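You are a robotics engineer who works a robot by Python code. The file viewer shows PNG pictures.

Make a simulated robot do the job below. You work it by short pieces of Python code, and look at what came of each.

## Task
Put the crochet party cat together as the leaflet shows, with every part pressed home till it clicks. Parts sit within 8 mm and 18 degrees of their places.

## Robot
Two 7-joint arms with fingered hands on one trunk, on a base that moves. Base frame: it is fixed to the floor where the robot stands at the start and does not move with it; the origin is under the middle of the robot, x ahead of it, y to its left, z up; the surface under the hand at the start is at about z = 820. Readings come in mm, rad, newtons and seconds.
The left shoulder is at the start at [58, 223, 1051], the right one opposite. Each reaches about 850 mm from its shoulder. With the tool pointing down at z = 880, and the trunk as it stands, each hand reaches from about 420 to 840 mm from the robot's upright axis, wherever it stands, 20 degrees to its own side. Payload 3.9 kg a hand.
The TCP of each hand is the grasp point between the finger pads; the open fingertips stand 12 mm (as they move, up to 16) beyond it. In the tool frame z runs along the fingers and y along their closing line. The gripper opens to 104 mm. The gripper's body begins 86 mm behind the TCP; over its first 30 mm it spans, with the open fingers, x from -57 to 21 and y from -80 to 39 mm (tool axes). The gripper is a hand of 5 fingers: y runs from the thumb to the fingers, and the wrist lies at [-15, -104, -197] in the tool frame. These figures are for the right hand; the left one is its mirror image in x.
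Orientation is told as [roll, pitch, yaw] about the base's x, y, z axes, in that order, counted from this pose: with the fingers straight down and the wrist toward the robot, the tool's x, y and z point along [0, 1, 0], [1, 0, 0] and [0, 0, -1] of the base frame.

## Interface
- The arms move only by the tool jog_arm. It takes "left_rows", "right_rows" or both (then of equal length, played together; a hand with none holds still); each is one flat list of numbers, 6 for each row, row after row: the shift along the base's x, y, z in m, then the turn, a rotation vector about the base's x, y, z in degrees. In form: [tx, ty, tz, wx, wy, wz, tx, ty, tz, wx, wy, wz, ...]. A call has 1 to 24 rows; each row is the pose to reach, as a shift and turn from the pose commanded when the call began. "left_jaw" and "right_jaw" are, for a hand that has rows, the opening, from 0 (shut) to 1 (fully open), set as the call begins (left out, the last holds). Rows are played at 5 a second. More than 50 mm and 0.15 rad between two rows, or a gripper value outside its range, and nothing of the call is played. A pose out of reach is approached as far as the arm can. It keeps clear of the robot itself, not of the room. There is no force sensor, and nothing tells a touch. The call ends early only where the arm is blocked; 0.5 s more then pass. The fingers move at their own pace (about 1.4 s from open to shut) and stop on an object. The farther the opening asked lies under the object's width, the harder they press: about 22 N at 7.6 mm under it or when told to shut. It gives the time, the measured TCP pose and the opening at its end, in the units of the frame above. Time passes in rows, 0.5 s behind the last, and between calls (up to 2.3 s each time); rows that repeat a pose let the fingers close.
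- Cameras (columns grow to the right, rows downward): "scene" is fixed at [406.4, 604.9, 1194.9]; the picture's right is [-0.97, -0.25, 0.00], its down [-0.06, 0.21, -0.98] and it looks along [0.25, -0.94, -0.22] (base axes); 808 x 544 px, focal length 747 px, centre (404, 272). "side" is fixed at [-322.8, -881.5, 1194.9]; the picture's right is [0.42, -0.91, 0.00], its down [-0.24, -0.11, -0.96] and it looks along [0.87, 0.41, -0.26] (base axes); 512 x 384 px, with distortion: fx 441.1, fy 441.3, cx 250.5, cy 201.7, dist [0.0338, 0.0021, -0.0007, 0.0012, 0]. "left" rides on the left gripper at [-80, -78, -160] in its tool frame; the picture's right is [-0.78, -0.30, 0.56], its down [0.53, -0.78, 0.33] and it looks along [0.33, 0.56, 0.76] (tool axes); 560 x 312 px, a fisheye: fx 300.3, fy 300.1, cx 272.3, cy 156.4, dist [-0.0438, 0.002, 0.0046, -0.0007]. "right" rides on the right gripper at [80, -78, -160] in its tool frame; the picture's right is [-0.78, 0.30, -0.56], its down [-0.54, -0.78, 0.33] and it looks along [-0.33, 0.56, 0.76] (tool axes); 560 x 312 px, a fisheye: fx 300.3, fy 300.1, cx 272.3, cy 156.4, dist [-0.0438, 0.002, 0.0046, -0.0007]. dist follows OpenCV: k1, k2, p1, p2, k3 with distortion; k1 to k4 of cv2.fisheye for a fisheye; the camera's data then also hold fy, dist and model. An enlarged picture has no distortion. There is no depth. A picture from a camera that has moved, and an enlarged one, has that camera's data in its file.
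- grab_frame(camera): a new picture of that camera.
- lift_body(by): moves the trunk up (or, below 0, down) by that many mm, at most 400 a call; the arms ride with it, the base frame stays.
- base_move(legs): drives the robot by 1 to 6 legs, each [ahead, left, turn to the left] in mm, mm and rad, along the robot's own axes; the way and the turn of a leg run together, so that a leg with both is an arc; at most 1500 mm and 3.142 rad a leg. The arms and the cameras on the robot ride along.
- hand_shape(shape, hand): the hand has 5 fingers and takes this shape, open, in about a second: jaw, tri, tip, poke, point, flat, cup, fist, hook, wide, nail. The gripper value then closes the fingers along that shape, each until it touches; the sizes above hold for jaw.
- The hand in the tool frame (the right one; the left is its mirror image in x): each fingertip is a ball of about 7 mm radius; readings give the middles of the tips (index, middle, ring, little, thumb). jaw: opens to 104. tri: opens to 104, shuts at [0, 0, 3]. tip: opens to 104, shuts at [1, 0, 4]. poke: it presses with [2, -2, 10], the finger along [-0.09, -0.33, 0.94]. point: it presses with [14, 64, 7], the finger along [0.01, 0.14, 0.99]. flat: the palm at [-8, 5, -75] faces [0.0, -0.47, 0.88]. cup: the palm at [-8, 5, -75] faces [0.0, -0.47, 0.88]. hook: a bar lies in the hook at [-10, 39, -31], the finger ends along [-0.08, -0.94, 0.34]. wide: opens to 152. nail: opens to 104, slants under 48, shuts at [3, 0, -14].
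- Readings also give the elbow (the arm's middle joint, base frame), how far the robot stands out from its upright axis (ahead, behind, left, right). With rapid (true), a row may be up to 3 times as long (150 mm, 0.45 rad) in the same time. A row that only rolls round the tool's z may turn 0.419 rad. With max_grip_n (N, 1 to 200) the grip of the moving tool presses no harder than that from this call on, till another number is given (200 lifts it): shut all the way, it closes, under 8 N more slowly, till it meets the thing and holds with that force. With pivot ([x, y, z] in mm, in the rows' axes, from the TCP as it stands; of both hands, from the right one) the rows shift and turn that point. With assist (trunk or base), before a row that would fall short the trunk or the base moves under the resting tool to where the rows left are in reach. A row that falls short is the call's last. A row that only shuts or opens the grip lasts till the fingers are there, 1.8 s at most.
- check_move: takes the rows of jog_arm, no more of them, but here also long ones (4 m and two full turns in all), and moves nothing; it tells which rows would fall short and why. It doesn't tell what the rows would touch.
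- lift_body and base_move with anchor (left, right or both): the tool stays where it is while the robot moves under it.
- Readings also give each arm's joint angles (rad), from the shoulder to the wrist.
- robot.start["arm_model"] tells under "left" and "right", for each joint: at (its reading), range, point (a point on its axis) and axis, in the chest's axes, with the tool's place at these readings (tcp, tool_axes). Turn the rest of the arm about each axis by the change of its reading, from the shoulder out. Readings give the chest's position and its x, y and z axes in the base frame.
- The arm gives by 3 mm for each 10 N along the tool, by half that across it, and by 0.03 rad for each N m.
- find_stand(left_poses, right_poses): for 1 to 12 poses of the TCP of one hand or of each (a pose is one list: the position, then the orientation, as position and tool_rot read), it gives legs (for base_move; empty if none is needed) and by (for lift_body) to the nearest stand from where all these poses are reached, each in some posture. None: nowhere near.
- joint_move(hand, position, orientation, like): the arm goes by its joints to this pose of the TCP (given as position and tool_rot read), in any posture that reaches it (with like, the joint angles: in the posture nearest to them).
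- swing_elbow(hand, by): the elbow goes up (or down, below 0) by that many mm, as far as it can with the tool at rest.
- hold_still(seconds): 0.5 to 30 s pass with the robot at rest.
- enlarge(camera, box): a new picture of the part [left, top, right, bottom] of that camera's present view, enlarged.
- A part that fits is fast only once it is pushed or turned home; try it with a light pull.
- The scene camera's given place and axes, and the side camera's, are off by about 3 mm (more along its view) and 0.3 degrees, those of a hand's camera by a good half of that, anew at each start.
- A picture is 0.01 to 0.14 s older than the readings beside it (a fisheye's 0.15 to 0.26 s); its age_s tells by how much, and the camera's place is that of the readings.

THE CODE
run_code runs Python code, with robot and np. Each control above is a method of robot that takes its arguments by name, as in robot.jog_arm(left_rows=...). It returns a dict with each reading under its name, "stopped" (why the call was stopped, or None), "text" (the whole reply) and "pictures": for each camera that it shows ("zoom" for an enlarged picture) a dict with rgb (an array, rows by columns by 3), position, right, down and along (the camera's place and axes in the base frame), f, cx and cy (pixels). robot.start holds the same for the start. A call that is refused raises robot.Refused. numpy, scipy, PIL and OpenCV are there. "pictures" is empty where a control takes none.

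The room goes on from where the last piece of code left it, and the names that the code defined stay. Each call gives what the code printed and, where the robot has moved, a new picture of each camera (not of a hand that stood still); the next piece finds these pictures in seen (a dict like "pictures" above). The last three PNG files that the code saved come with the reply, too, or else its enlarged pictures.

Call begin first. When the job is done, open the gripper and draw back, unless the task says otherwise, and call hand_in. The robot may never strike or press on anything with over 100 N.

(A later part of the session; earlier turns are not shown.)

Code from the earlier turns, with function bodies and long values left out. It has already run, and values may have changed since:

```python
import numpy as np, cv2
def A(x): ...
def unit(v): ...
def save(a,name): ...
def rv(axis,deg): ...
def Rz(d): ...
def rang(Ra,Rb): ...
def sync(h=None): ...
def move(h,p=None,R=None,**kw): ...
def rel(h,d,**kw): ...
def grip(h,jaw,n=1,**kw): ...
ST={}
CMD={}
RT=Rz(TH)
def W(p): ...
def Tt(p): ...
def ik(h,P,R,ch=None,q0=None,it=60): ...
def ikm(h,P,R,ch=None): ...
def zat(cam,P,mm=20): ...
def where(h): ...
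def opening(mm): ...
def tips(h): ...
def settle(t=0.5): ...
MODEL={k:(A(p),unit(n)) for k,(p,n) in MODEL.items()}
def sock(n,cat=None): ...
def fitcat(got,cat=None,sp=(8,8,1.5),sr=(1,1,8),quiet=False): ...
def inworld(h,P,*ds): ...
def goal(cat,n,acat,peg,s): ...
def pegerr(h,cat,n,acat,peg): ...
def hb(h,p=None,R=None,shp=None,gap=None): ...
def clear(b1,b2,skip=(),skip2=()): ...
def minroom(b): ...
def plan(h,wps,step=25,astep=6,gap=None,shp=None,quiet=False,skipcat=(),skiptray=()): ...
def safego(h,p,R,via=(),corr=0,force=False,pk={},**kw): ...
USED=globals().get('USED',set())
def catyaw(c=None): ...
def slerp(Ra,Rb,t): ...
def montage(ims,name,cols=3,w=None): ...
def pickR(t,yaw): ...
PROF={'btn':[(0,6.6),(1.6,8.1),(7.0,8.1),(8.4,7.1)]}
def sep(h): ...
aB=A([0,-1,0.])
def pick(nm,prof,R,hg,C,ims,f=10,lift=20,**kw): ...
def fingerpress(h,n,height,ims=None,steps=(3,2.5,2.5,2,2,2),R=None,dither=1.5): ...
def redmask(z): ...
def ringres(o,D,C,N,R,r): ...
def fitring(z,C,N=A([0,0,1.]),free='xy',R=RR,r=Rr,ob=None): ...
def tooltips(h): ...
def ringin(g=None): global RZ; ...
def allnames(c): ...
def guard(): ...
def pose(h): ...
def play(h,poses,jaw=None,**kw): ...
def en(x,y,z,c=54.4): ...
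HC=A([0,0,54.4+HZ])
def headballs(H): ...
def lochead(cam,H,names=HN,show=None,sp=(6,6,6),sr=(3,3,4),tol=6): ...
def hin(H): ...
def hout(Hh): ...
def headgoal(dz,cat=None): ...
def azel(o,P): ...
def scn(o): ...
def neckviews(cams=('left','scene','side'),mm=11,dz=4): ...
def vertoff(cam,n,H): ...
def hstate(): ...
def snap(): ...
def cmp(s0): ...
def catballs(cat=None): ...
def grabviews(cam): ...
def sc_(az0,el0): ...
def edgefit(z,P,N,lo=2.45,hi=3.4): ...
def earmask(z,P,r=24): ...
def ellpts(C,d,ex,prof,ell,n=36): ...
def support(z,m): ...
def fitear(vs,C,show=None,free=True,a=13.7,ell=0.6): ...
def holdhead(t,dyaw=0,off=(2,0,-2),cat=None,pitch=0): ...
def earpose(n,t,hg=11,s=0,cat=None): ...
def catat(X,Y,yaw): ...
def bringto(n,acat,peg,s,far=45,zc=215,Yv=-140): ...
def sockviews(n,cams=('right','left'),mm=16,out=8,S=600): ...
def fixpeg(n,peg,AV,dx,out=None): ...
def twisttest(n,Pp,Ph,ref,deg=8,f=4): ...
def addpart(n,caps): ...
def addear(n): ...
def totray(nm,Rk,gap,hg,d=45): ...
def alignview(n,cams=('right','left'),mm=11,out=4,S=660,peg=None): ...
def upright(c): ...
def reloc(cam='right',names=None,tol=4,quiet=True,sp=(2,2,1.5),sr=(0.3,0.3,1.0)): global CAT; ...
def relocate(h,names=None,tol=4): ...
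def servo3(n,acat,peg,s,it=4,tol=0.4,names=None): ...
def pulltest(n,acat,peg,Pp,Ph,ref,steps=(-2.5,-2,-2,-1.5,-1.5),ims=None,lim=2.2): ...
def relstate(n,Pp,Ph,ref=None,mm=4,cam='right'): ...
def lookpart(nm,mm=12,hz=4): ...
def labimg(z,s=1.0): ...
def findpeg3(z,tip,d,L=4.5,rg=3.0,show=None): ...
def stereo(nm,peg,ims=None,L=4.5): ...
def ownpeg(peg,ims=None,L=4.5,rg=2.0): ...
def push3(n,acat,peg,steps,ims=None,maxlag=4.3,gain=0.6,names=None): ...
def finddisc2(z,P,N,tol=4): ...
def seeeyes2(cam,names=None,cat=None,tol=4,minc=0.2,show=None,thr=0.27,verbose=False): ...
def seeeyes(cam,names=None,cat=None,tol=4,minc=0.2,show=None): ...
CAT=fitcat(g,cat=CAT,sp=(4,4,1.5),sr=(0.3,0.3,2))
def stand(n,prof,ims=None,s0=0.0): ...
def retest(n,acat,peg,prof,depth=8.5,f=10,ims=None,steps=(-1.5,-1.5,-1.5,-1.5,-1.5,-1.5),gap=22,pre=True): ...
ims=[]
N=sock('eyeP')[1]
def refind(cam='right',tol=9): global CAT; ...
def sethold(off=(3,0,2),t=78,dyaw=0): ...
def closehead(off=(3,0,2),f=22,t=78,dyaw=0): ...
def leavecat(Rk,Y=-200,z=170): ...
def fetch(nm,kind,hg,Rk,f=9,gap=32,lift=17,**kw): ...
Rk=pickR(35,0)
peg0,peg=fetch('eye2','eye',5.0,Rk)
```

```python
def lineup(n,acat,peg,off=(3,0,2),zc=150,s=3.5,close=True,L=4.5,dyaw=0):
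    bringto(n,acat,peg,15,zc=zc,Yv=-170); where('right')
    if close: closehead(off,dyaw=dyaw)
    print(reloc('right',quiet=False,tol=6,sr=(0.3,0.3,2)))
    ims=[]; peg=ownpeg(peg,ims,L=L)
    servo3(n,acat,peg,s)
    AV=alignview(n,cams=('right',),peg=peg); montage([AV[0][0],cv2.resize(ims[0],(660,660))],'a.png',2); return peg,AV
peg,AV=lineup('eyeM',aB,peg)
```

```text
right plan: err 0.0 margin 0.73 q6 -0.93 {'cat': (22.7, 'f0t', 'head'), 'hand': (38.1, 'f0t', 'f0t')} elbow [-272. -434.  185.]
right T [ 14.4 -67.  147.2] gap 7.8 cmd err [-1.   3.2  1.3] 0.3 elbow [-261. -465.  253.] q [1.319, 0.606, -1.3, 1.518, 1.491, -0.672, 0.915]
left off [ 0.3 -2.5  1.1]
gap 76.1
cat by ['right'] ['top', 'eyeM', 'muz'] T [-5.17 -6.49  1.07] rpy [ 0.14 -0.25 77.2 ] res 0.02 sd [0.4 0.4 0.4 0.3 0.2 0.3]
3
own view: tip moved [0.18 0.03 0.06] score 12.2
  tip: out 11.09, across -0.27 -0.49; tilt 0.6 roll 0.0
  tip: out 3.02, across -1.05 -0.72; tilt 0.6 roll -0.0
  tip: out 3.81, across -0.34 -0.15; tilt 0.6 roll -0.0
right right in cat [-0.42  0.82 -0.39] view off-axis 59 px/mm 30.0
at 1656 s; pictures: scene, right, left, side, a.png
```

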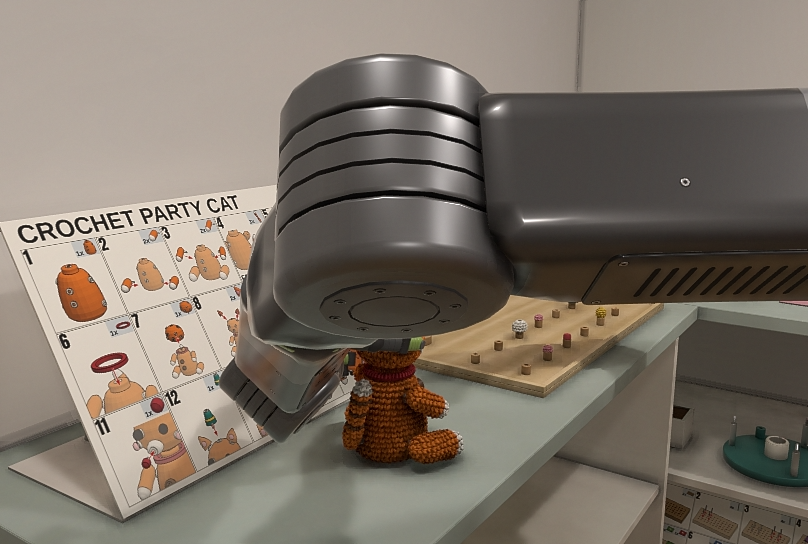

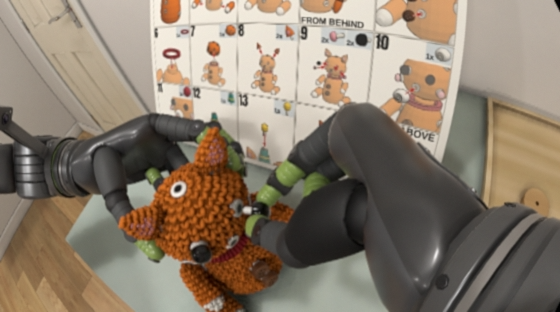

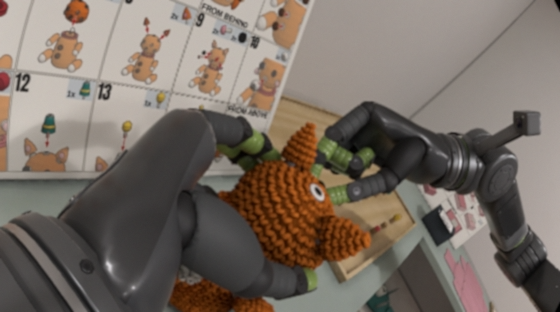

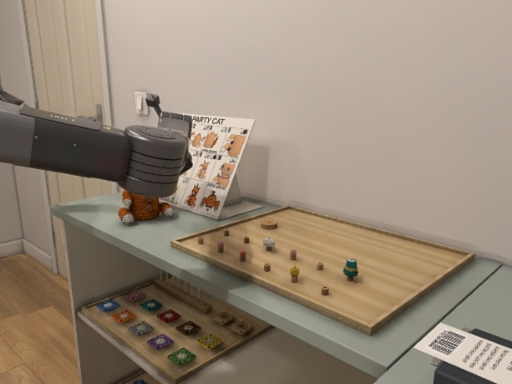

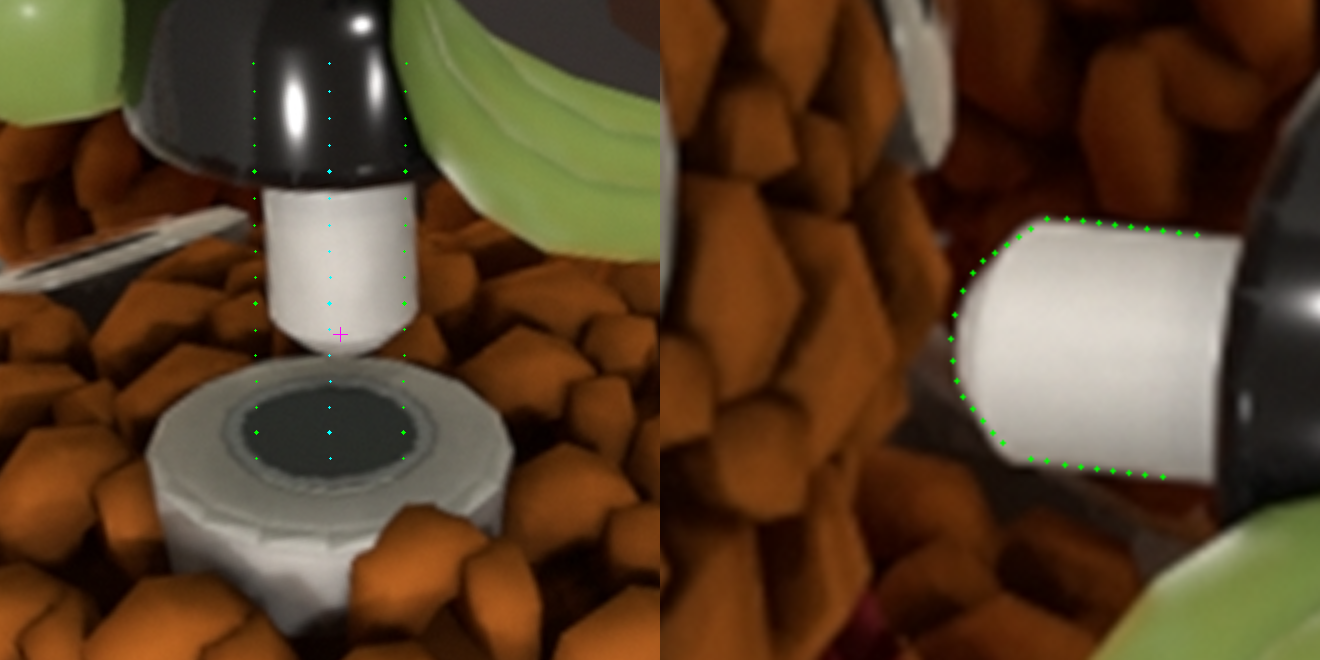

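```python
def slidein(n,acat,peg,ims,target=8.5,names=None):
    USED.add(n); prev=None
    for k in range(8):
        o=(inworld('right',*peg)[0]-sock(n)[0])@sock(n)[1]
        if o<-target+0.3: break
        st_=2.5 if o>-4.5 else 1.8
        if not push3(n,acat,peg,[st_],ims,names=names): return False
        o2=(inworld('right',*peg)[0]-sock(n)[0])@sock(n)[1]
        if o2<-5 and o-o2<0.45*st_: break
        if o2>-1.5 and o<1 and o-o2<0.3*st_ and prev is not None and prev<0.4*st_: print('not entering'); return False
        prev=o-o2
    return (inworld('right',*peg)[0]-sock(n)[0])@sock(n)[1]<-4.5
def letgo(n,gap=26,back=18):
    N=sock(n)[1]; lag=(pose('right')[0]-CMD['right'][0])@N
    if lag>0.7: rel('right',N*min(lag,3),step=2)
    grip('right',opening(gap),n=3); settle(); rel('right',N*back,step=5); settle()
ims=[]
ok=slidein('eyeM',aB,peg,ims)
if ok:
    letgo('eyeM'); so=stand('eyeM',PROF['eye'],ims,s0=2)
    fingerpress('right','eyeM',10.7+max(so,0),ims,steps=(3,2.5,2.5,2.5,2.5,2,2,2),dither=1.2)
    settle(); so=stand('eyeM',PROF['eye'],ims)
montage([cv2.resize(i,(380,380)) for i in ims],'a.png',5)
```

```text
step 2.5 lag -3.2 sep 22.4 eyes 2 cat [-5.2 -5.6 -0.6] 77.3  tip: out 1.76, across 0.01 -0.12; tilt 0.5 roll -0.0
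step 2.5 lag -2.1 sep 22.3 eyes 2 cat [-4.8 -6.4  0.6] 77.3  tip: out -0.49, across 0.59 -0.31; tilt 0.5 roll 0.0
step 2.5 lag -3.1 sep 22.3 eyes 2 cat [-3.8 -5.9 -0.2] 77.4  tip: out -3.77, across -0.04 -0.14; tilt 0.5 roll 0.0
step 2.5 lag -3.9 sep 22.3 eyes 2 cat [-5.8 -5.8  0.5] 77.3  tip: out -6.49, across 0.41 0.11; tilt 0.4 roll -0.0
step 1.8 lag -2.8 sep 22.3 eyes 2 cat [-5.7 -6.1 -0.8] 77.3  tip: out -7.56, across 0.28 -0.14; tilt 0.5 roll -0.0
step 1.8 lag 0.1 sep 22.3 eyes 2 cat [-5.6 -7.5 -0.3] 77.0  tip: out -7.95, across 0.10 -0.01; tilt 0.7 roll 0.0
   stand-off -0.22 side -0.15
  press 3.0 lag -0.7 other 0.0
  press 2.5 lag -0.4 other -0.3
  press 2.5 lag 0.4 other 0.4
  press 2.5 lag 0.6 other 0.7
  press 2.5 lag 1.9 other 1.5
  press 2.0 lag 3.6 other 1.9
  press 2.0 lag 5.2 other 2.5
   stand-off -0.50 side 0.23
at 1685 s; pictures: scene, right, side, a.png
```

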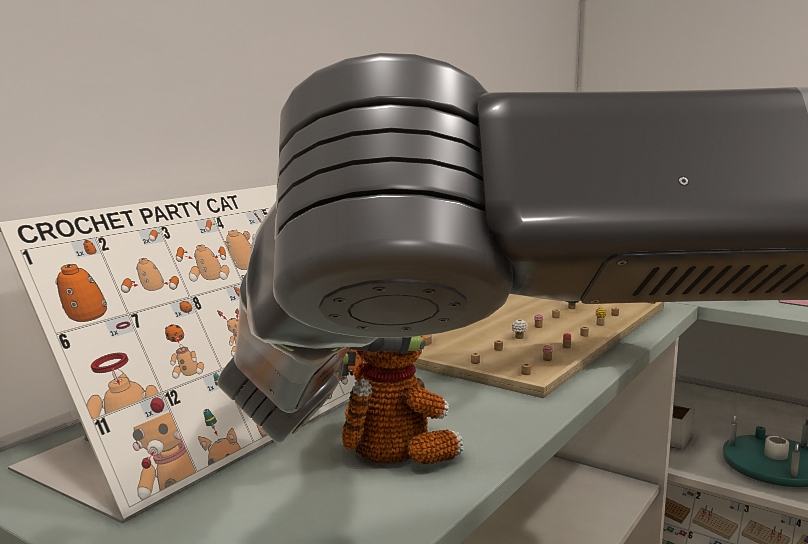

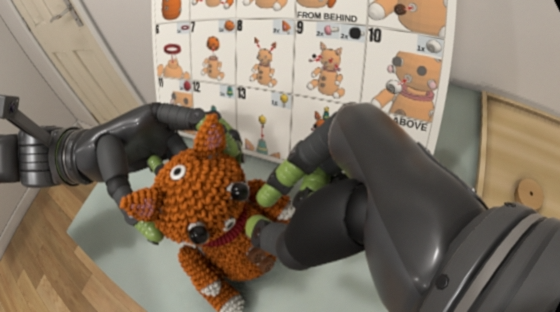

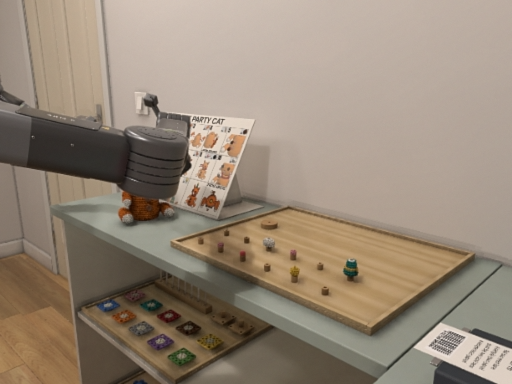

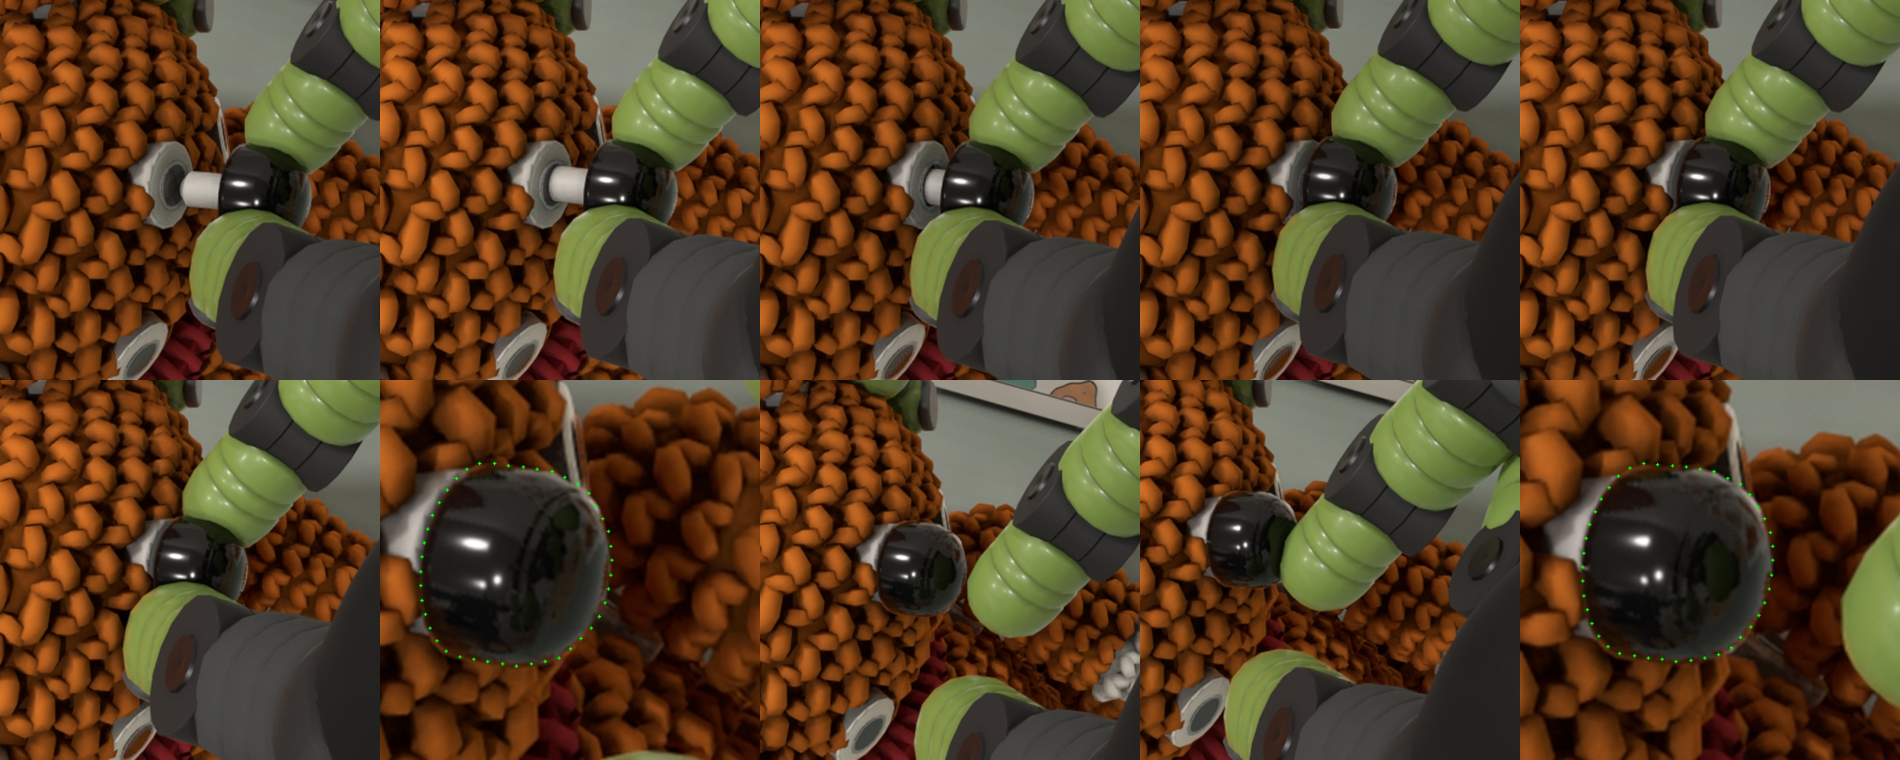

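```python
def retest(n,acat,peg,prof,depth=8.3,f=10,ims=None,steps=(-1.5,)*6,gap=22,pre=True,follow=3.0,minsep=17):
    grip('right',opening(gap),n=2,max_grip_n=f)
    if pre: servo3(n,acat,peg,6,it=2,tol=0.7)
    servo3(n,acat,peg,-3,it=2,tol=0.6)
    l0=(pose('right')[0]-CMD['right'][0])@sock(n)[1]
    for k in range(4):
        o=(inworld('right',*peg)[0]-sock(n)[0])@sock(n)[1]
        if o<-depth+0.4: break
        push3(n,acat,peg,[min(2.5,o+depth+0.3)])
        if (pose('right')[0]-CMD['right'][0])@sock(n)[1]-l0>2.5: break
    grip('right',0,n=4,max_grip_n=f); settle(); print('sep',sep('right'))
    o0=stand(n,prof); pegerr('right',CAT,n,acat,peg); N=sock(n)[1]
    if ims is not None: ims.append(cv2.resize(zat('right',sock(n)[0],16)['rgb'],(380,380)))
    t0=(inworld('right',*peg)[0]-sock(n)[0])@N; tot=0
    for s_ in steps:
        rel('right',-N*s_,step=1.5); settle(); o=stand(n,prof); lag=(pose('right')[0]-CMD['right'][0])@N-l0; tot-=s_
        slip=(inworld('right',*peg)[0]-sock(n)[0])@N-t0
        print('pulled %.1f lag %.1f sep %.1f hand-vs-head %.1f'%(tot,lag,sep('right'),slip))
        if ims is not None: ims.append(cv2.resize(zat('right',sock(n)[0],16)['rgb'],(380,380)))
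        if o-o0>1.2 or sep('right')<minsep or tot-slip>follow+1.2: break
    return o-o0,tot
ims=[]
d_,tot=retest('eyeM',aB,peg,PROF['eye'],ims=ims)
montage(ims,'a.png',5)
```

```text
tip: out 11.75, across -12.93 -0.94; tilt 1.0 roll -0.0
  tip: out 5.95, across 0.14 -0.19; tilt 0.3 roll 0.3
  tip: out 5.90, across 0.16 -0.25; tilt 0.3 roll 0.3
  tip: out -3.44, across 1.40 0.05; tilt 0.5 roll 0.3
  tip: out -3.24, across 1.37 -0.09; tilt 0.5 roll 0.3
step 2.5 lag -1.9 sep 35.8 eyes 1 cat [-6.  -6.5  0.1] 76.6  tip: out -5.07, across -0.22 1.14; tilt 0.5 roll 0.3
step 2.5 lag -1.0 sep 35.8 eyes 1 cat [-5.7 -7.2 -0.2] 76.6  tip: out -7.54, across 0.48 -0.46; tilt 0.5 roll 0.3
step 1.1 lag -2.0 sep 35.8 eyes 1 cat [-6.3 -6.6  0. ] 76.6  tip: out -8.80, across 0.70 -0.18; tilt 0.5 roll 0.4
sep 21.6
   stand-off -0.60 side 0.18
  tip: out -7.49, across 0.17 0.09; tilt 0.3 roll 0.2
   stand-off -0.41 side -0.59
pulled 1.5 lag -0.0 sep 23.1 hand-vs-head 0.2
   stand-off -0.36 side -0.55
pulled 3.0 lag -0.8 sep 23.1 hand-vs-head 0.4
   stand-off -0.51 side -0.45
pulled 4.5 lag -0.1 sep 21.6 hand-vs-head 0.9
   stand-off -0.50 side -0.53
pulled 6.0 lag -1.6 sep 21.6 hand-vs-head 1.1
at 1700 s; pictures: scene, right, side, a.png
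```

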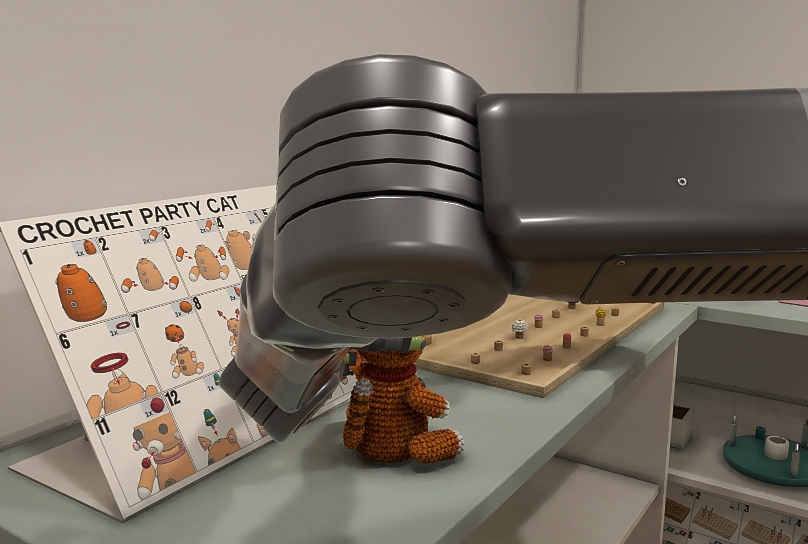

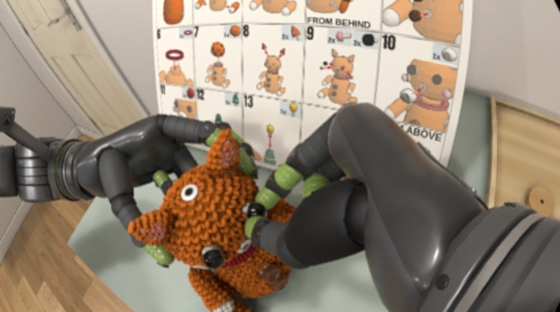

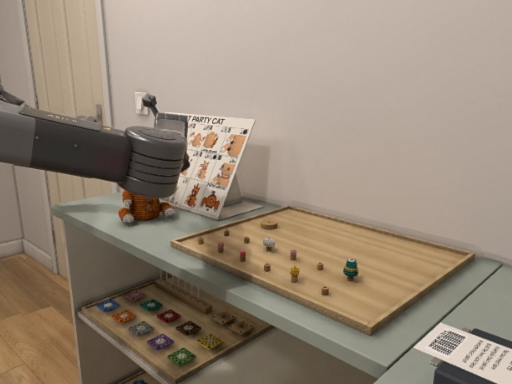

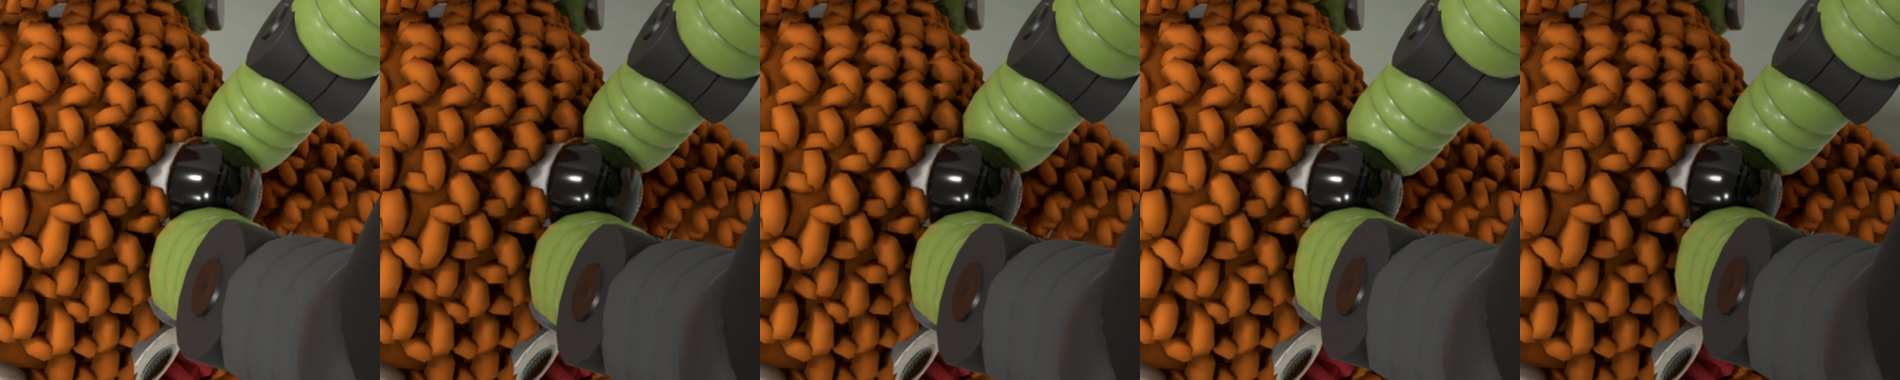

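```python
N=sock('eyeM')[1]
rel('right',-N*3.5,step=2); grip('right',opening(24),n=3); rel('right',N*25,step=6)
grip('left',opening(94),n=3,max_grip_n=8); settle()
addpart('eyeM',[(4,4,7,np.zeros(3),np.zeros(3))])
refind()
def nompeg(t,hg): 
    d=A([np.sin(np.radians(t)),0,np.cos(np.radians(t))]); return (A([0,0,3.5])+d*(hg+9),d,A([0,1.,0]))
def aroll(n,r):
    N=MODEL[n][1]; h=unit(np.cross([0,0,1],N)); h*=np.sign(h@[0,-1,0]); return rv(N,r)@h
for yw in (77,95):
  c=catat(-5,-6,yw)
  for n in ('chP','chM'):
    for r in (-30,0,30):
        p_,R_=goal(c,n,aroll(n,r),nompeg(35,4.5),-8); o=ikm('right',p_,R_); bR=hb('right',p_,R_,'tip',24)
        s_='%d %s roll %d marg %.2f q6 %.2f cat %s room %.0f'%(yw,n,r,o['marg'],o['q'][5],clear(bR,catballs(c),skip2=('head',)),minroom(bR))
        for off,dy in [((3,0,2),0),((12,0,2),0),((5,0,2),-20 if n=='chP' else 20)]:
            pL,RL=holdhead(78,dy,off=off,cat=c); s_+=' L%s'%(clear(bR,hb('left',pL,RL,'tri',76))[0],)
        print(s_)
```

```text
top 0.84; muz 0.53; cat by ['right'] ['top', 'muz'] T [-4.47 -7.79  0.06] rpy [ 0.    0.01 76.68] res 0.00 sd [0.3 0.3 0.3 0.1 0.1 0.3]
77 chP roll -30 marg 0.19 q6 -1.46 cat (15.0, 'f0t', 'eyeP') room 77 L1.9 L10.3 L19.0
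77 chP roll 0 marg 0.17 q6 -1.40 cat (6.1, 'f0t', 'eyeP') room 92 L4.6 L11.1 L18.8
77 chP roll 30 marg 0.21 q6 -1.41 cat (-1.2, 'f0t', 'eyeP') room 95 L12.1 L17.3 L23.8
77 chM roll -30 marg 0.00 q6 -1.61 cat (-1.1, 'tht', 'eyeM') room 49 L5.5 L12.2 L19.8
77 chM roll 0 marg 0.50 q6 -1.34 cat (6.1, 'tht', 'eyeM') room 54 L-0.0 L8.0 L16.7
77 chM roll 30 marg 0.77 q6 0.89 cat (14.9, 'tht', 'eyeM') room 64 L1.9 L10.4 L18.7
95 chP roll -30 marg 0.42 q6 -1.38 cat (15.0, 'f0t', 'eyeP') room 77 L1.9 L10.3 L19.0
95 chP roll 0 marg 0.35 q6 -1.19 cat (6.1, 'f0t', 'eyeP') room 92 L4.6 L11.1 L18.8
95 chP roll 30 marg 0.39 q6 -1.03 cat (-1.2, 'f0t', 'eyeP') room 94 L12.1 L17.3 L23.8
95 chM roll -30 marg 0.00 q6 -1.79 cat (-1.1, 'tht', 'eyeM') room 19 L5.5 L12.2 L19.8
95 chM roll 0 marg 0.00 q6 -1.63 cat (6.1, 'tht', 'eyeM') room 35 L-0.0 L8.0 L16.7
95 chM roll 30 marg 0.00 q6 -1.60 cat (14.9, 'tht', 'eyeM') room 41 L1.9 L10.4 L18.7
at 1706 s; pictures: scene, right, left, side, 4557_zoom.png, 4558_zoom.png
```

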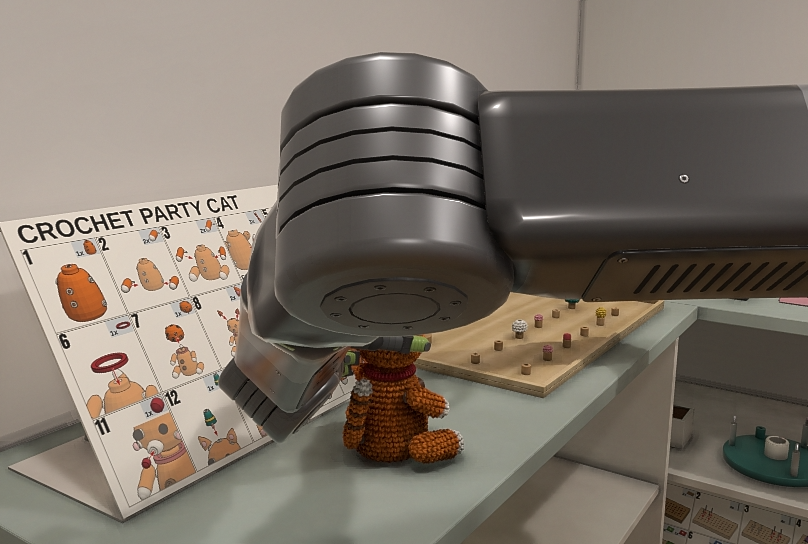

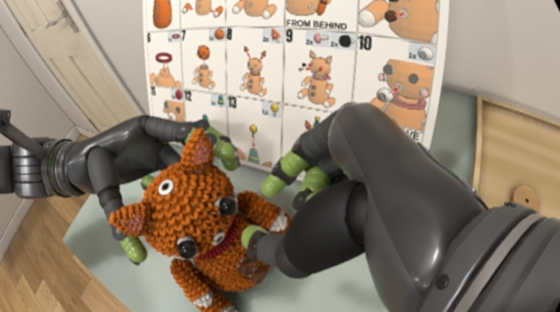

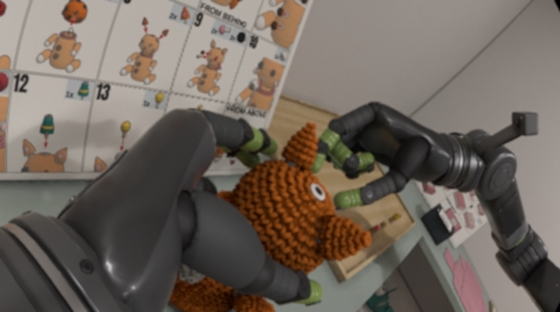

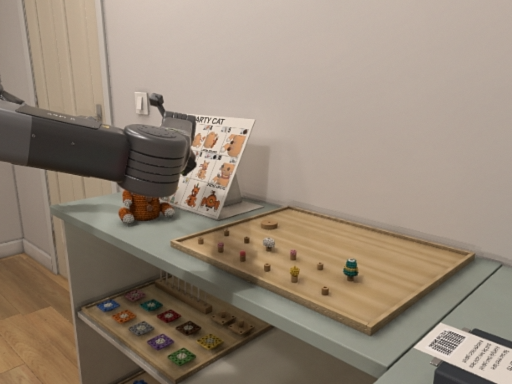

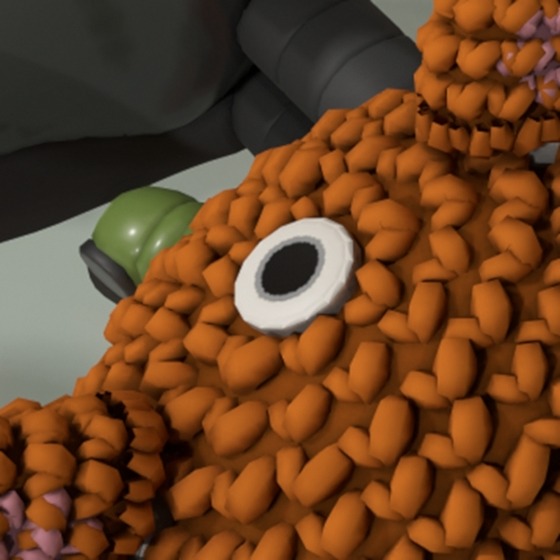

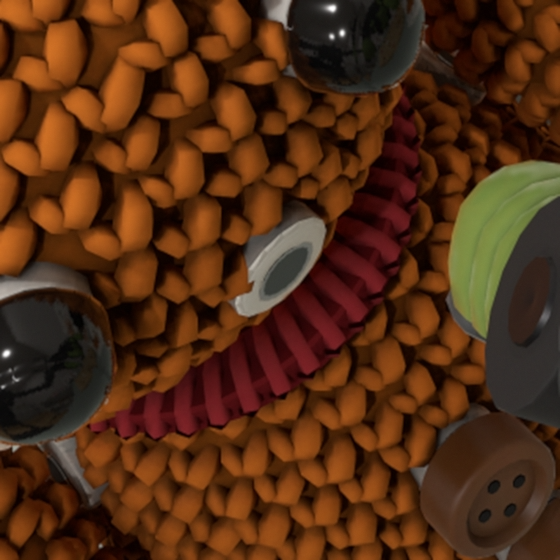

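```python
grip('left',opening(100),n=2)
sethold(off=(5,0,0),dyaw=18); where('left')
Rk=pickR(35,0)
leavecat(Rk)
peg0,peg=fetch('cheek1','cheek',4.5,Rk)
```

```text
left plan: err 0.0 margin 0.61 q6 0.39 {'cat': (-2.2, 'f3', 'tail')} elbow [-337.  392.  227.]
left T [ -2.9   1.7 136.6] gap 93.7 cmd err [0.7 1.2 0.9] 0.2 elbow [-333.  390.  234.] q [1.168, 0.88, -1.484, 1.7, 1.29, 0.058, 1.4]
right plan: err 0.0 margin 0.57 q6 -0.80 {'cat': (39.4, 'f0t', 'eyeM')} elbow [-250. -465.  317.]
right plan: err 0.0 margin 0.32 q6 -1.42 {'table': (39.0, 'f0t'), 'tray': (21.6, 'f0t', 'cheek1')} elbow [-301. -512.  246.]
right plan: err 0.0 margin 0.41 q6 -1.58 {'table': (9.9, 'f0t')} elbow [-298. -509.  242.]
  part moved [ 0.9  1.1 -1.1] grown -0.08
  part moved [ 0.8  0.7 -0.6] grown -0.31
  off in tool [ 0.2  0.1 -0.6]
  part moved [-1.  -0.3 -0.3] grown -0.27
sep 23.9 23.9
slip mm [0.06 1.41]
right holder shift [0.9 0.1 0.5] grown -0.04 peg score 5.4
side holder shift [ 0.8 -0.4  0.7] grown -0.13 peg score 8.3
peg tip in tool [ 6.71 -0.63 14.41] was [ 7.81 -1.06 14.41] miss [0.25 0.25]
at 1730 s; pictures: scene, right, left, side, a.png
```

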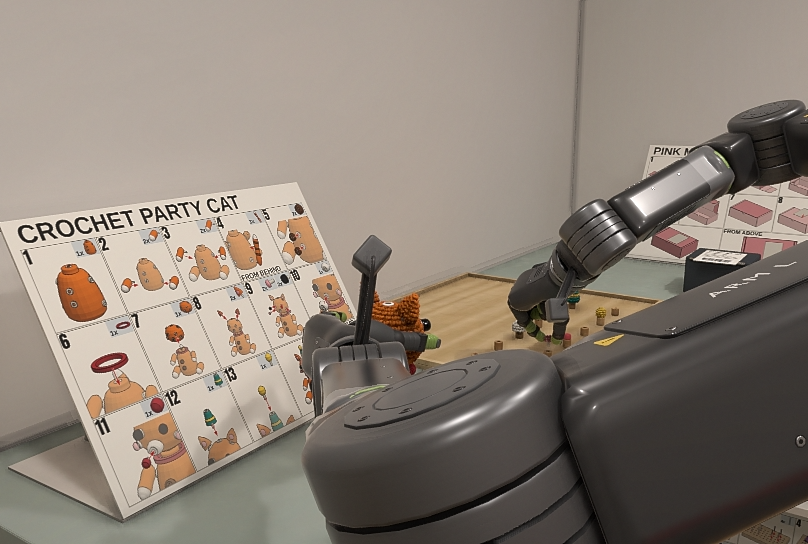

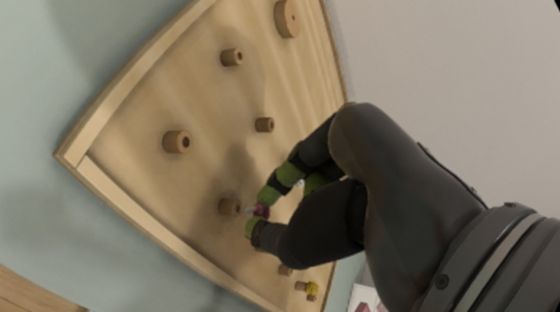

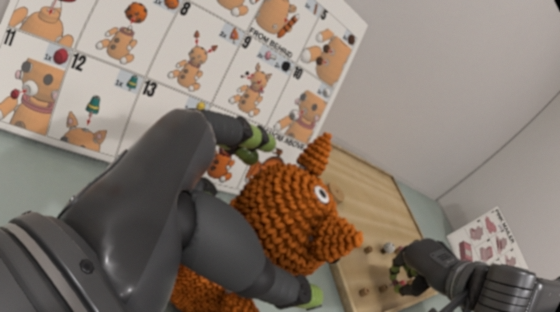

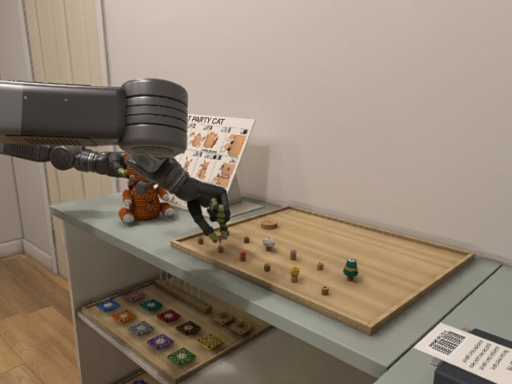

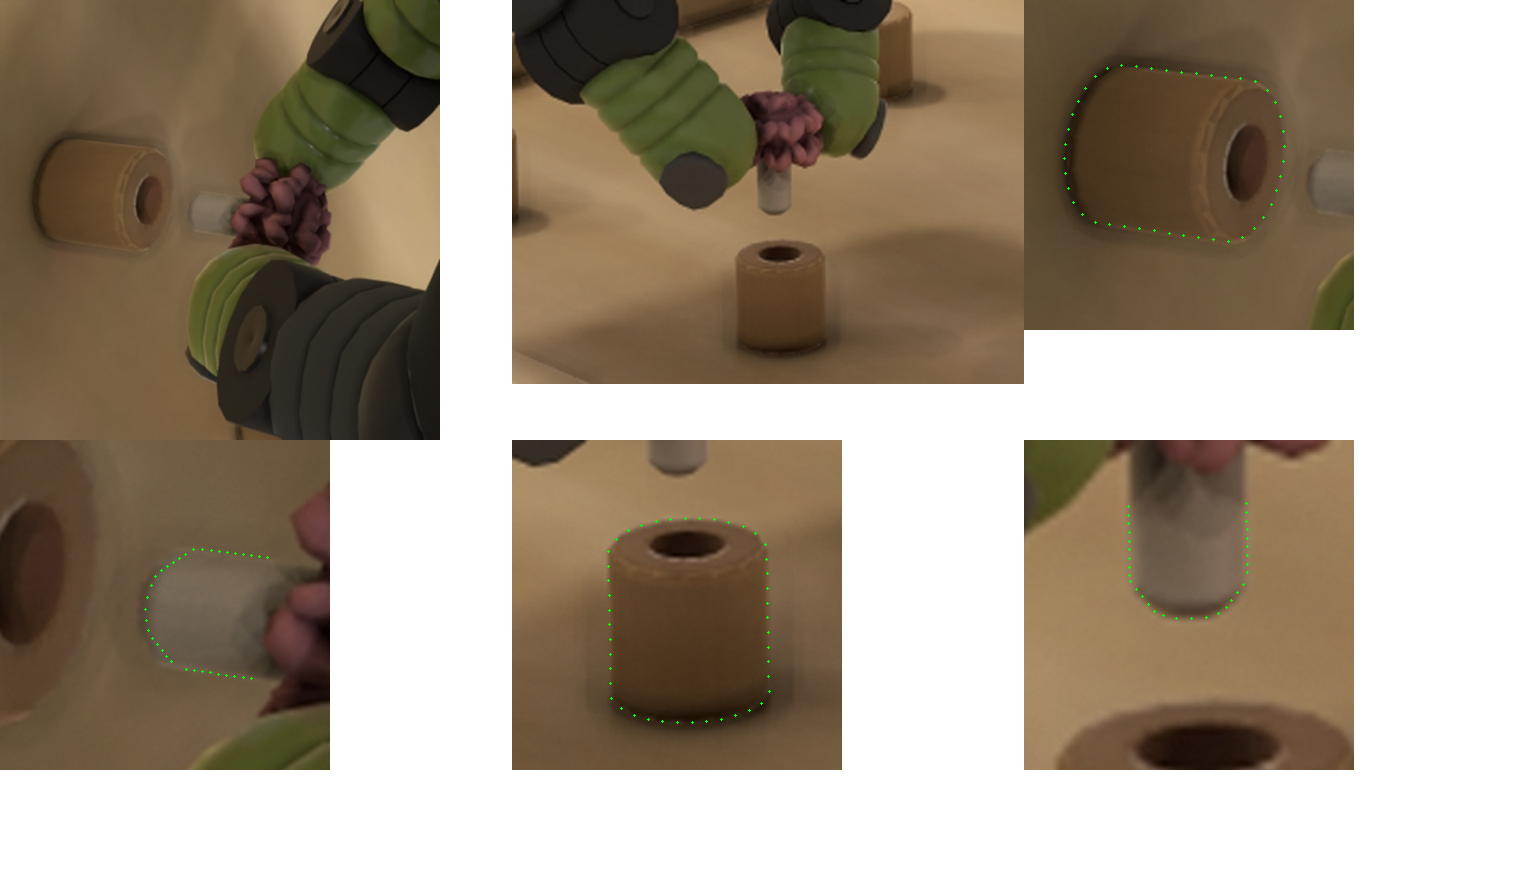

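```python
ims=[]
g=seeeyes2('left',tol=9,minc=0.1,verbose=True,show=ims)
c=fitcat(g,cat=CAT,sp=(8,8,0.8),sr=(0.2,0.2,1))
g2=seeeyes2('side',tol=9,minc=0.1,verbose=True,show=ims)
print(Tt(CAT[0]),catyaw())
montage([zat('side',sock('neck')[0]-[0,0,20],90)['rgb'],zat('scene',sock('neck')[0]+[0,0,30],70)['rgb'],zat('left',sock('neck')[0]+[0,0,20],60)['rgb']],'a.png',3)
print(clear(hb('left'),catballs()),((tips('left')-CAT[0])@CAT[1]).round())
```

```text
top 0.71; cat by ['left'] ['top'] T [-5.58 -6.86  0.04] rpy [ 0.    0.01 76.68] res 0.00 sd [0.5 1.6 0.8 0.2 0.2 1. ]
top 0.38; muz 0.27; chP 0.84; chM 0.25; [-4.47 -7.79  0.06] 76.6836302628386
(-2.6, 'f3', 'tail') [[ 22. -54. 143.]
 [ 25. -54. 127.]
 [ 63.  26. 122.]
 [ 70.  31. 113.]
 [-10.  56. 135.]]
at 1734 s; pictures: a.png
```

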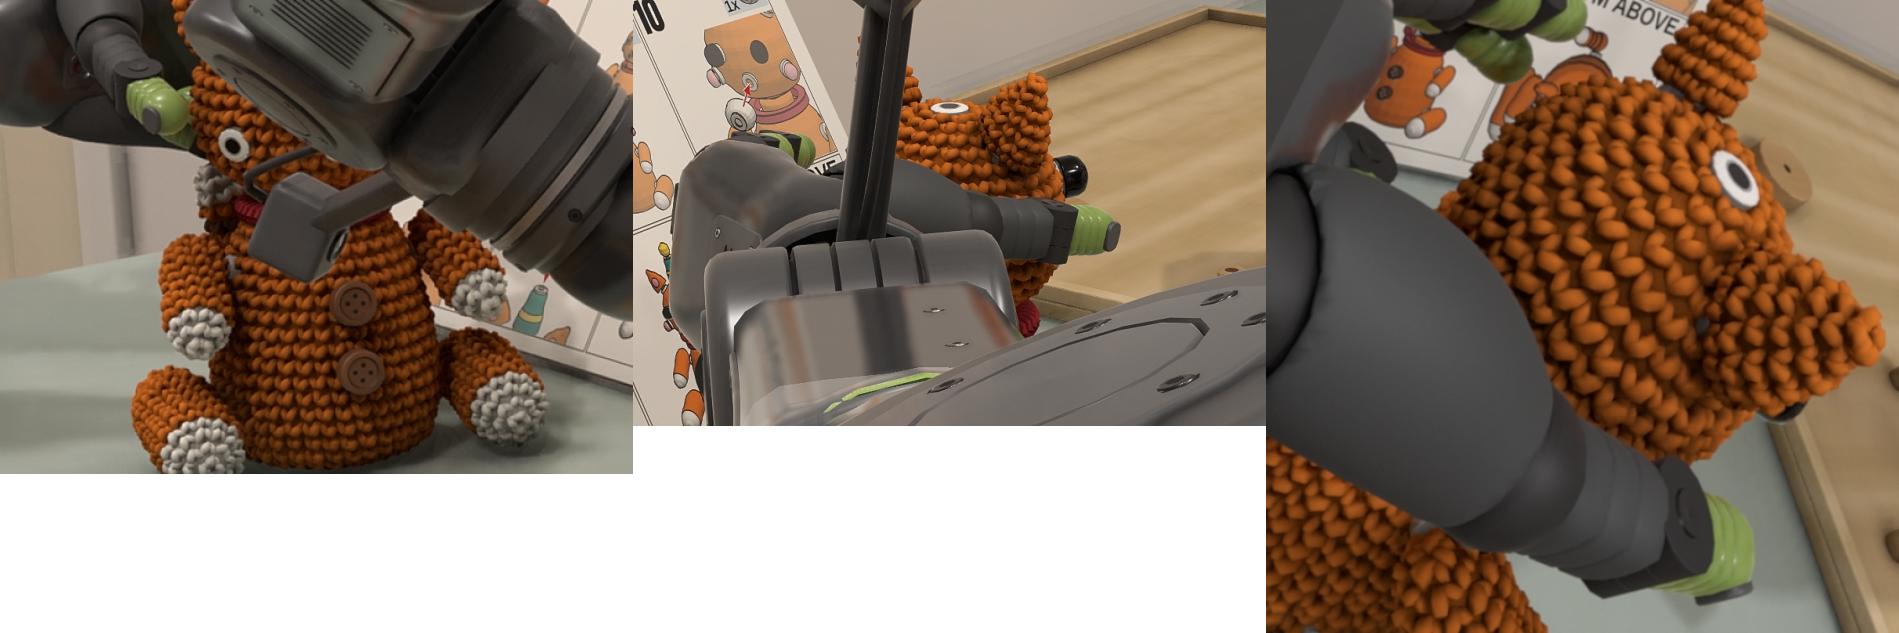

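```python
for t in (72,66,60):
    pL,RL=holdhead(t,18,off=(5,0,0)); print(t,clear(hb('left',pL,RL,'tri',94),catballs()),clear(hb('left',pL,RL,'tri',94),catballs(),skip2=('head',)),ik('left',pL,RL)['q'].round(2))
HT=66
sethold(off=(5,0,0),dyaw=18,t=HT); where('left')
_ch=closehead
def closehead(off=(3,0,2),f=22,t=None,dyaw=0): return _ch(off,f,HT if t is None else t,dyaw)
aC=aroll('chM',12)
peg,AV=lineup('chM',aC,peg,off=(5,0,0),dyaw=18,zc=140)
```

```text
72 (2.8, 'f3', 'tail') (2.8, 'f3', 'tail') [ 0.67  0.66 -0.67  1.73  1.26 -0.52  1.  ]
66 (4.8, 'tht', 'head') (8.4, 'f3', 'tail') [ 0.7   0.66 -0.67  1.76  1.13 -0.64  1.08]
60 (4.7, 'tht', 'head') (11.4, 'th', 'earP') [ 0.76  0.66 -0.69  1.78  1.04 -0.74  1.14]
left plan: err 0.0 margin 0.76 q6 -0.23 {'cat': (2.8, 'f3', 'tail')} elbow [-350.  377.  182.]
left T [ -3.7  -0.2 136.7] gap 93.7 cmd err [-0.1 -0.5  0.3] 0.2 elbow [-345.  388.  217.] q [1.07, 0.862, -1.225, 1.768, 1.087, -0.312, 1.435]
right plan: err 0.0 margin 0.31 q6 -1.12 {'leaflet': (25.9, 'palm'), 'cat': (23.2, 'f0t', 'head'), 'hand': (37.1, 'f0t', 'f0t')} elbow [-248. -311.  168.]
right T [ 43.1 -60.5 121.1] gap 9.3 cmd err [ 0.1 -1.8  0.1] 0.5 elbow [-236. -368.  203.] q [1.187, 0.281, -1.056, 0.707, 2.4, -1.079, -0.422]
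left off [-0.1 -0.6 -0. ]
gap 74.5
cat by ['right'] ['top', 'muz', 'chM'] T [-4.36 -8.44 -0.71] rpy [ 0.18 -0.08 74.19] res 0.03 sd [0.5 0.5 0.2 0.3 0.3 0.4]
3
own view: tip moved [ 0.21 -0.67  0.39] score 8.8
  tip: out 14.42, across 1.24 0.70; tilt 2.2 roll -0.5
  tip: out 1.81, across 0.07 0.48; tilt 0.5 roll 0.1
  tip: out 3.33, across 0.36 0.06; tilt 0.4 roll 0.0
right right in cat [-0.54  0.59 -0.6 ] view off-axis 59 px/mm 30.0
at 1751 s; pictures: scene, right, left, side, a.png
```

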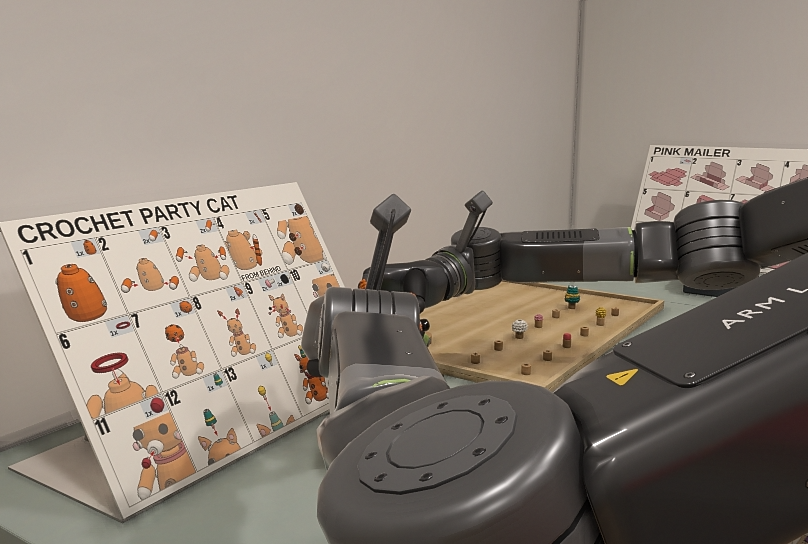

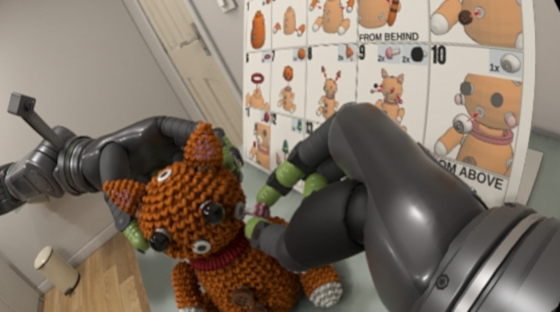

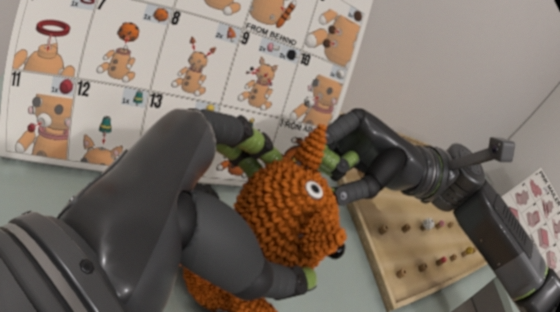

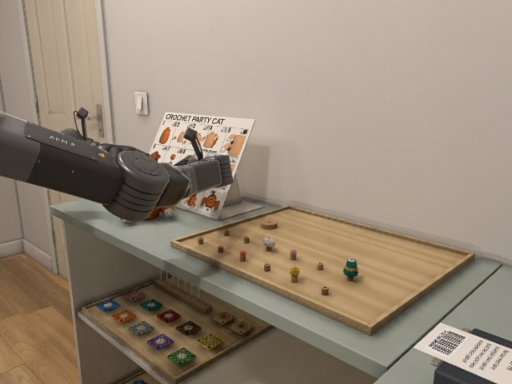

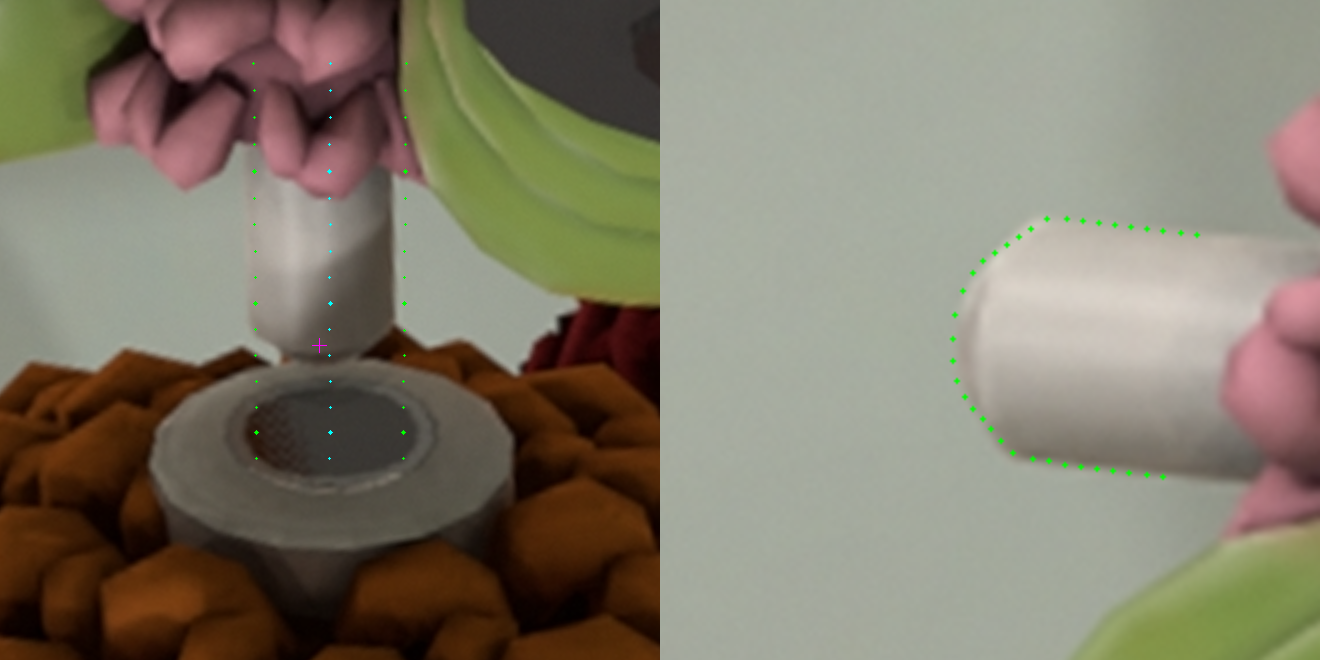

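```python
ims=[]
ok=slidein('chM',aC,peg,ims)
if ok:
    letgo('chM',gap=22); so=stand('chM',PROF['cheek'],ims,s0=1)
    fingerpress('right','chM',9+max(so,0),ims,steps=(3,2.5,2.5,2.5,2.5,2,2,2),dither=1.2)
    settle(); so=stand('chM',PROF['cheek'],ims)
montage([cv2.resize(i,(380,380)) for i in ims],'a.png',5)
```

```text
step 2.5 lag -0.9 sep 23.6 eyes 2 cat [-3.2 -6.4 -0.8] 74.6  tip: out 1.13, across -0.66 -0.37; tilt 0.5 roll 0.1
step 2.5 lag -2.0 sep 23.6 eyes 2 cat [-3.1 -6.1  0.4] 74.7  tip: out -1.96, across -0.01 0.52; tilt 0.5 roll 0.1
step 2.5 lag -1.5 sep 23.6 eyes 2 cat [-4.9 -7.3 -0.8] 74.6  tip: out -4.11, across 0.14 -0.24; tilt 0.5 roll 0.0
step 2.5 lag 1.0 sep 23.6 eyes 2 cat [-3.5 -7.4  0.1] 74.6  tip: out -4.94, across 0.28 0.20; tilt 0.5 roll 0.1
step 1.8 lag 0.6 sep 23.6 eyes 2 cat [-4.1 -7.7 -0.4] 74.6  tip: out -7.06, across 0.01 -0.19; tilt 0.5 roll 0.0
step 1.8 lag 1.0 sep 23.6 eyes 2 cat [-4.  -6.4 -0.1] 74.8  tip: out -7.34, across -0.09 0.54; tilt 0.6 roll 0.1
   stand-off -0.71 side 0.32
  press 3.0 lag 2.6 other 0.1
  press 2.5 lag 2.9 other -1.3
  press 2.5 lag 5.0 other 0.1
   stand-off -1.15 side 0.33
at 1775 s; pictures: scene, right, side, a.png
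```

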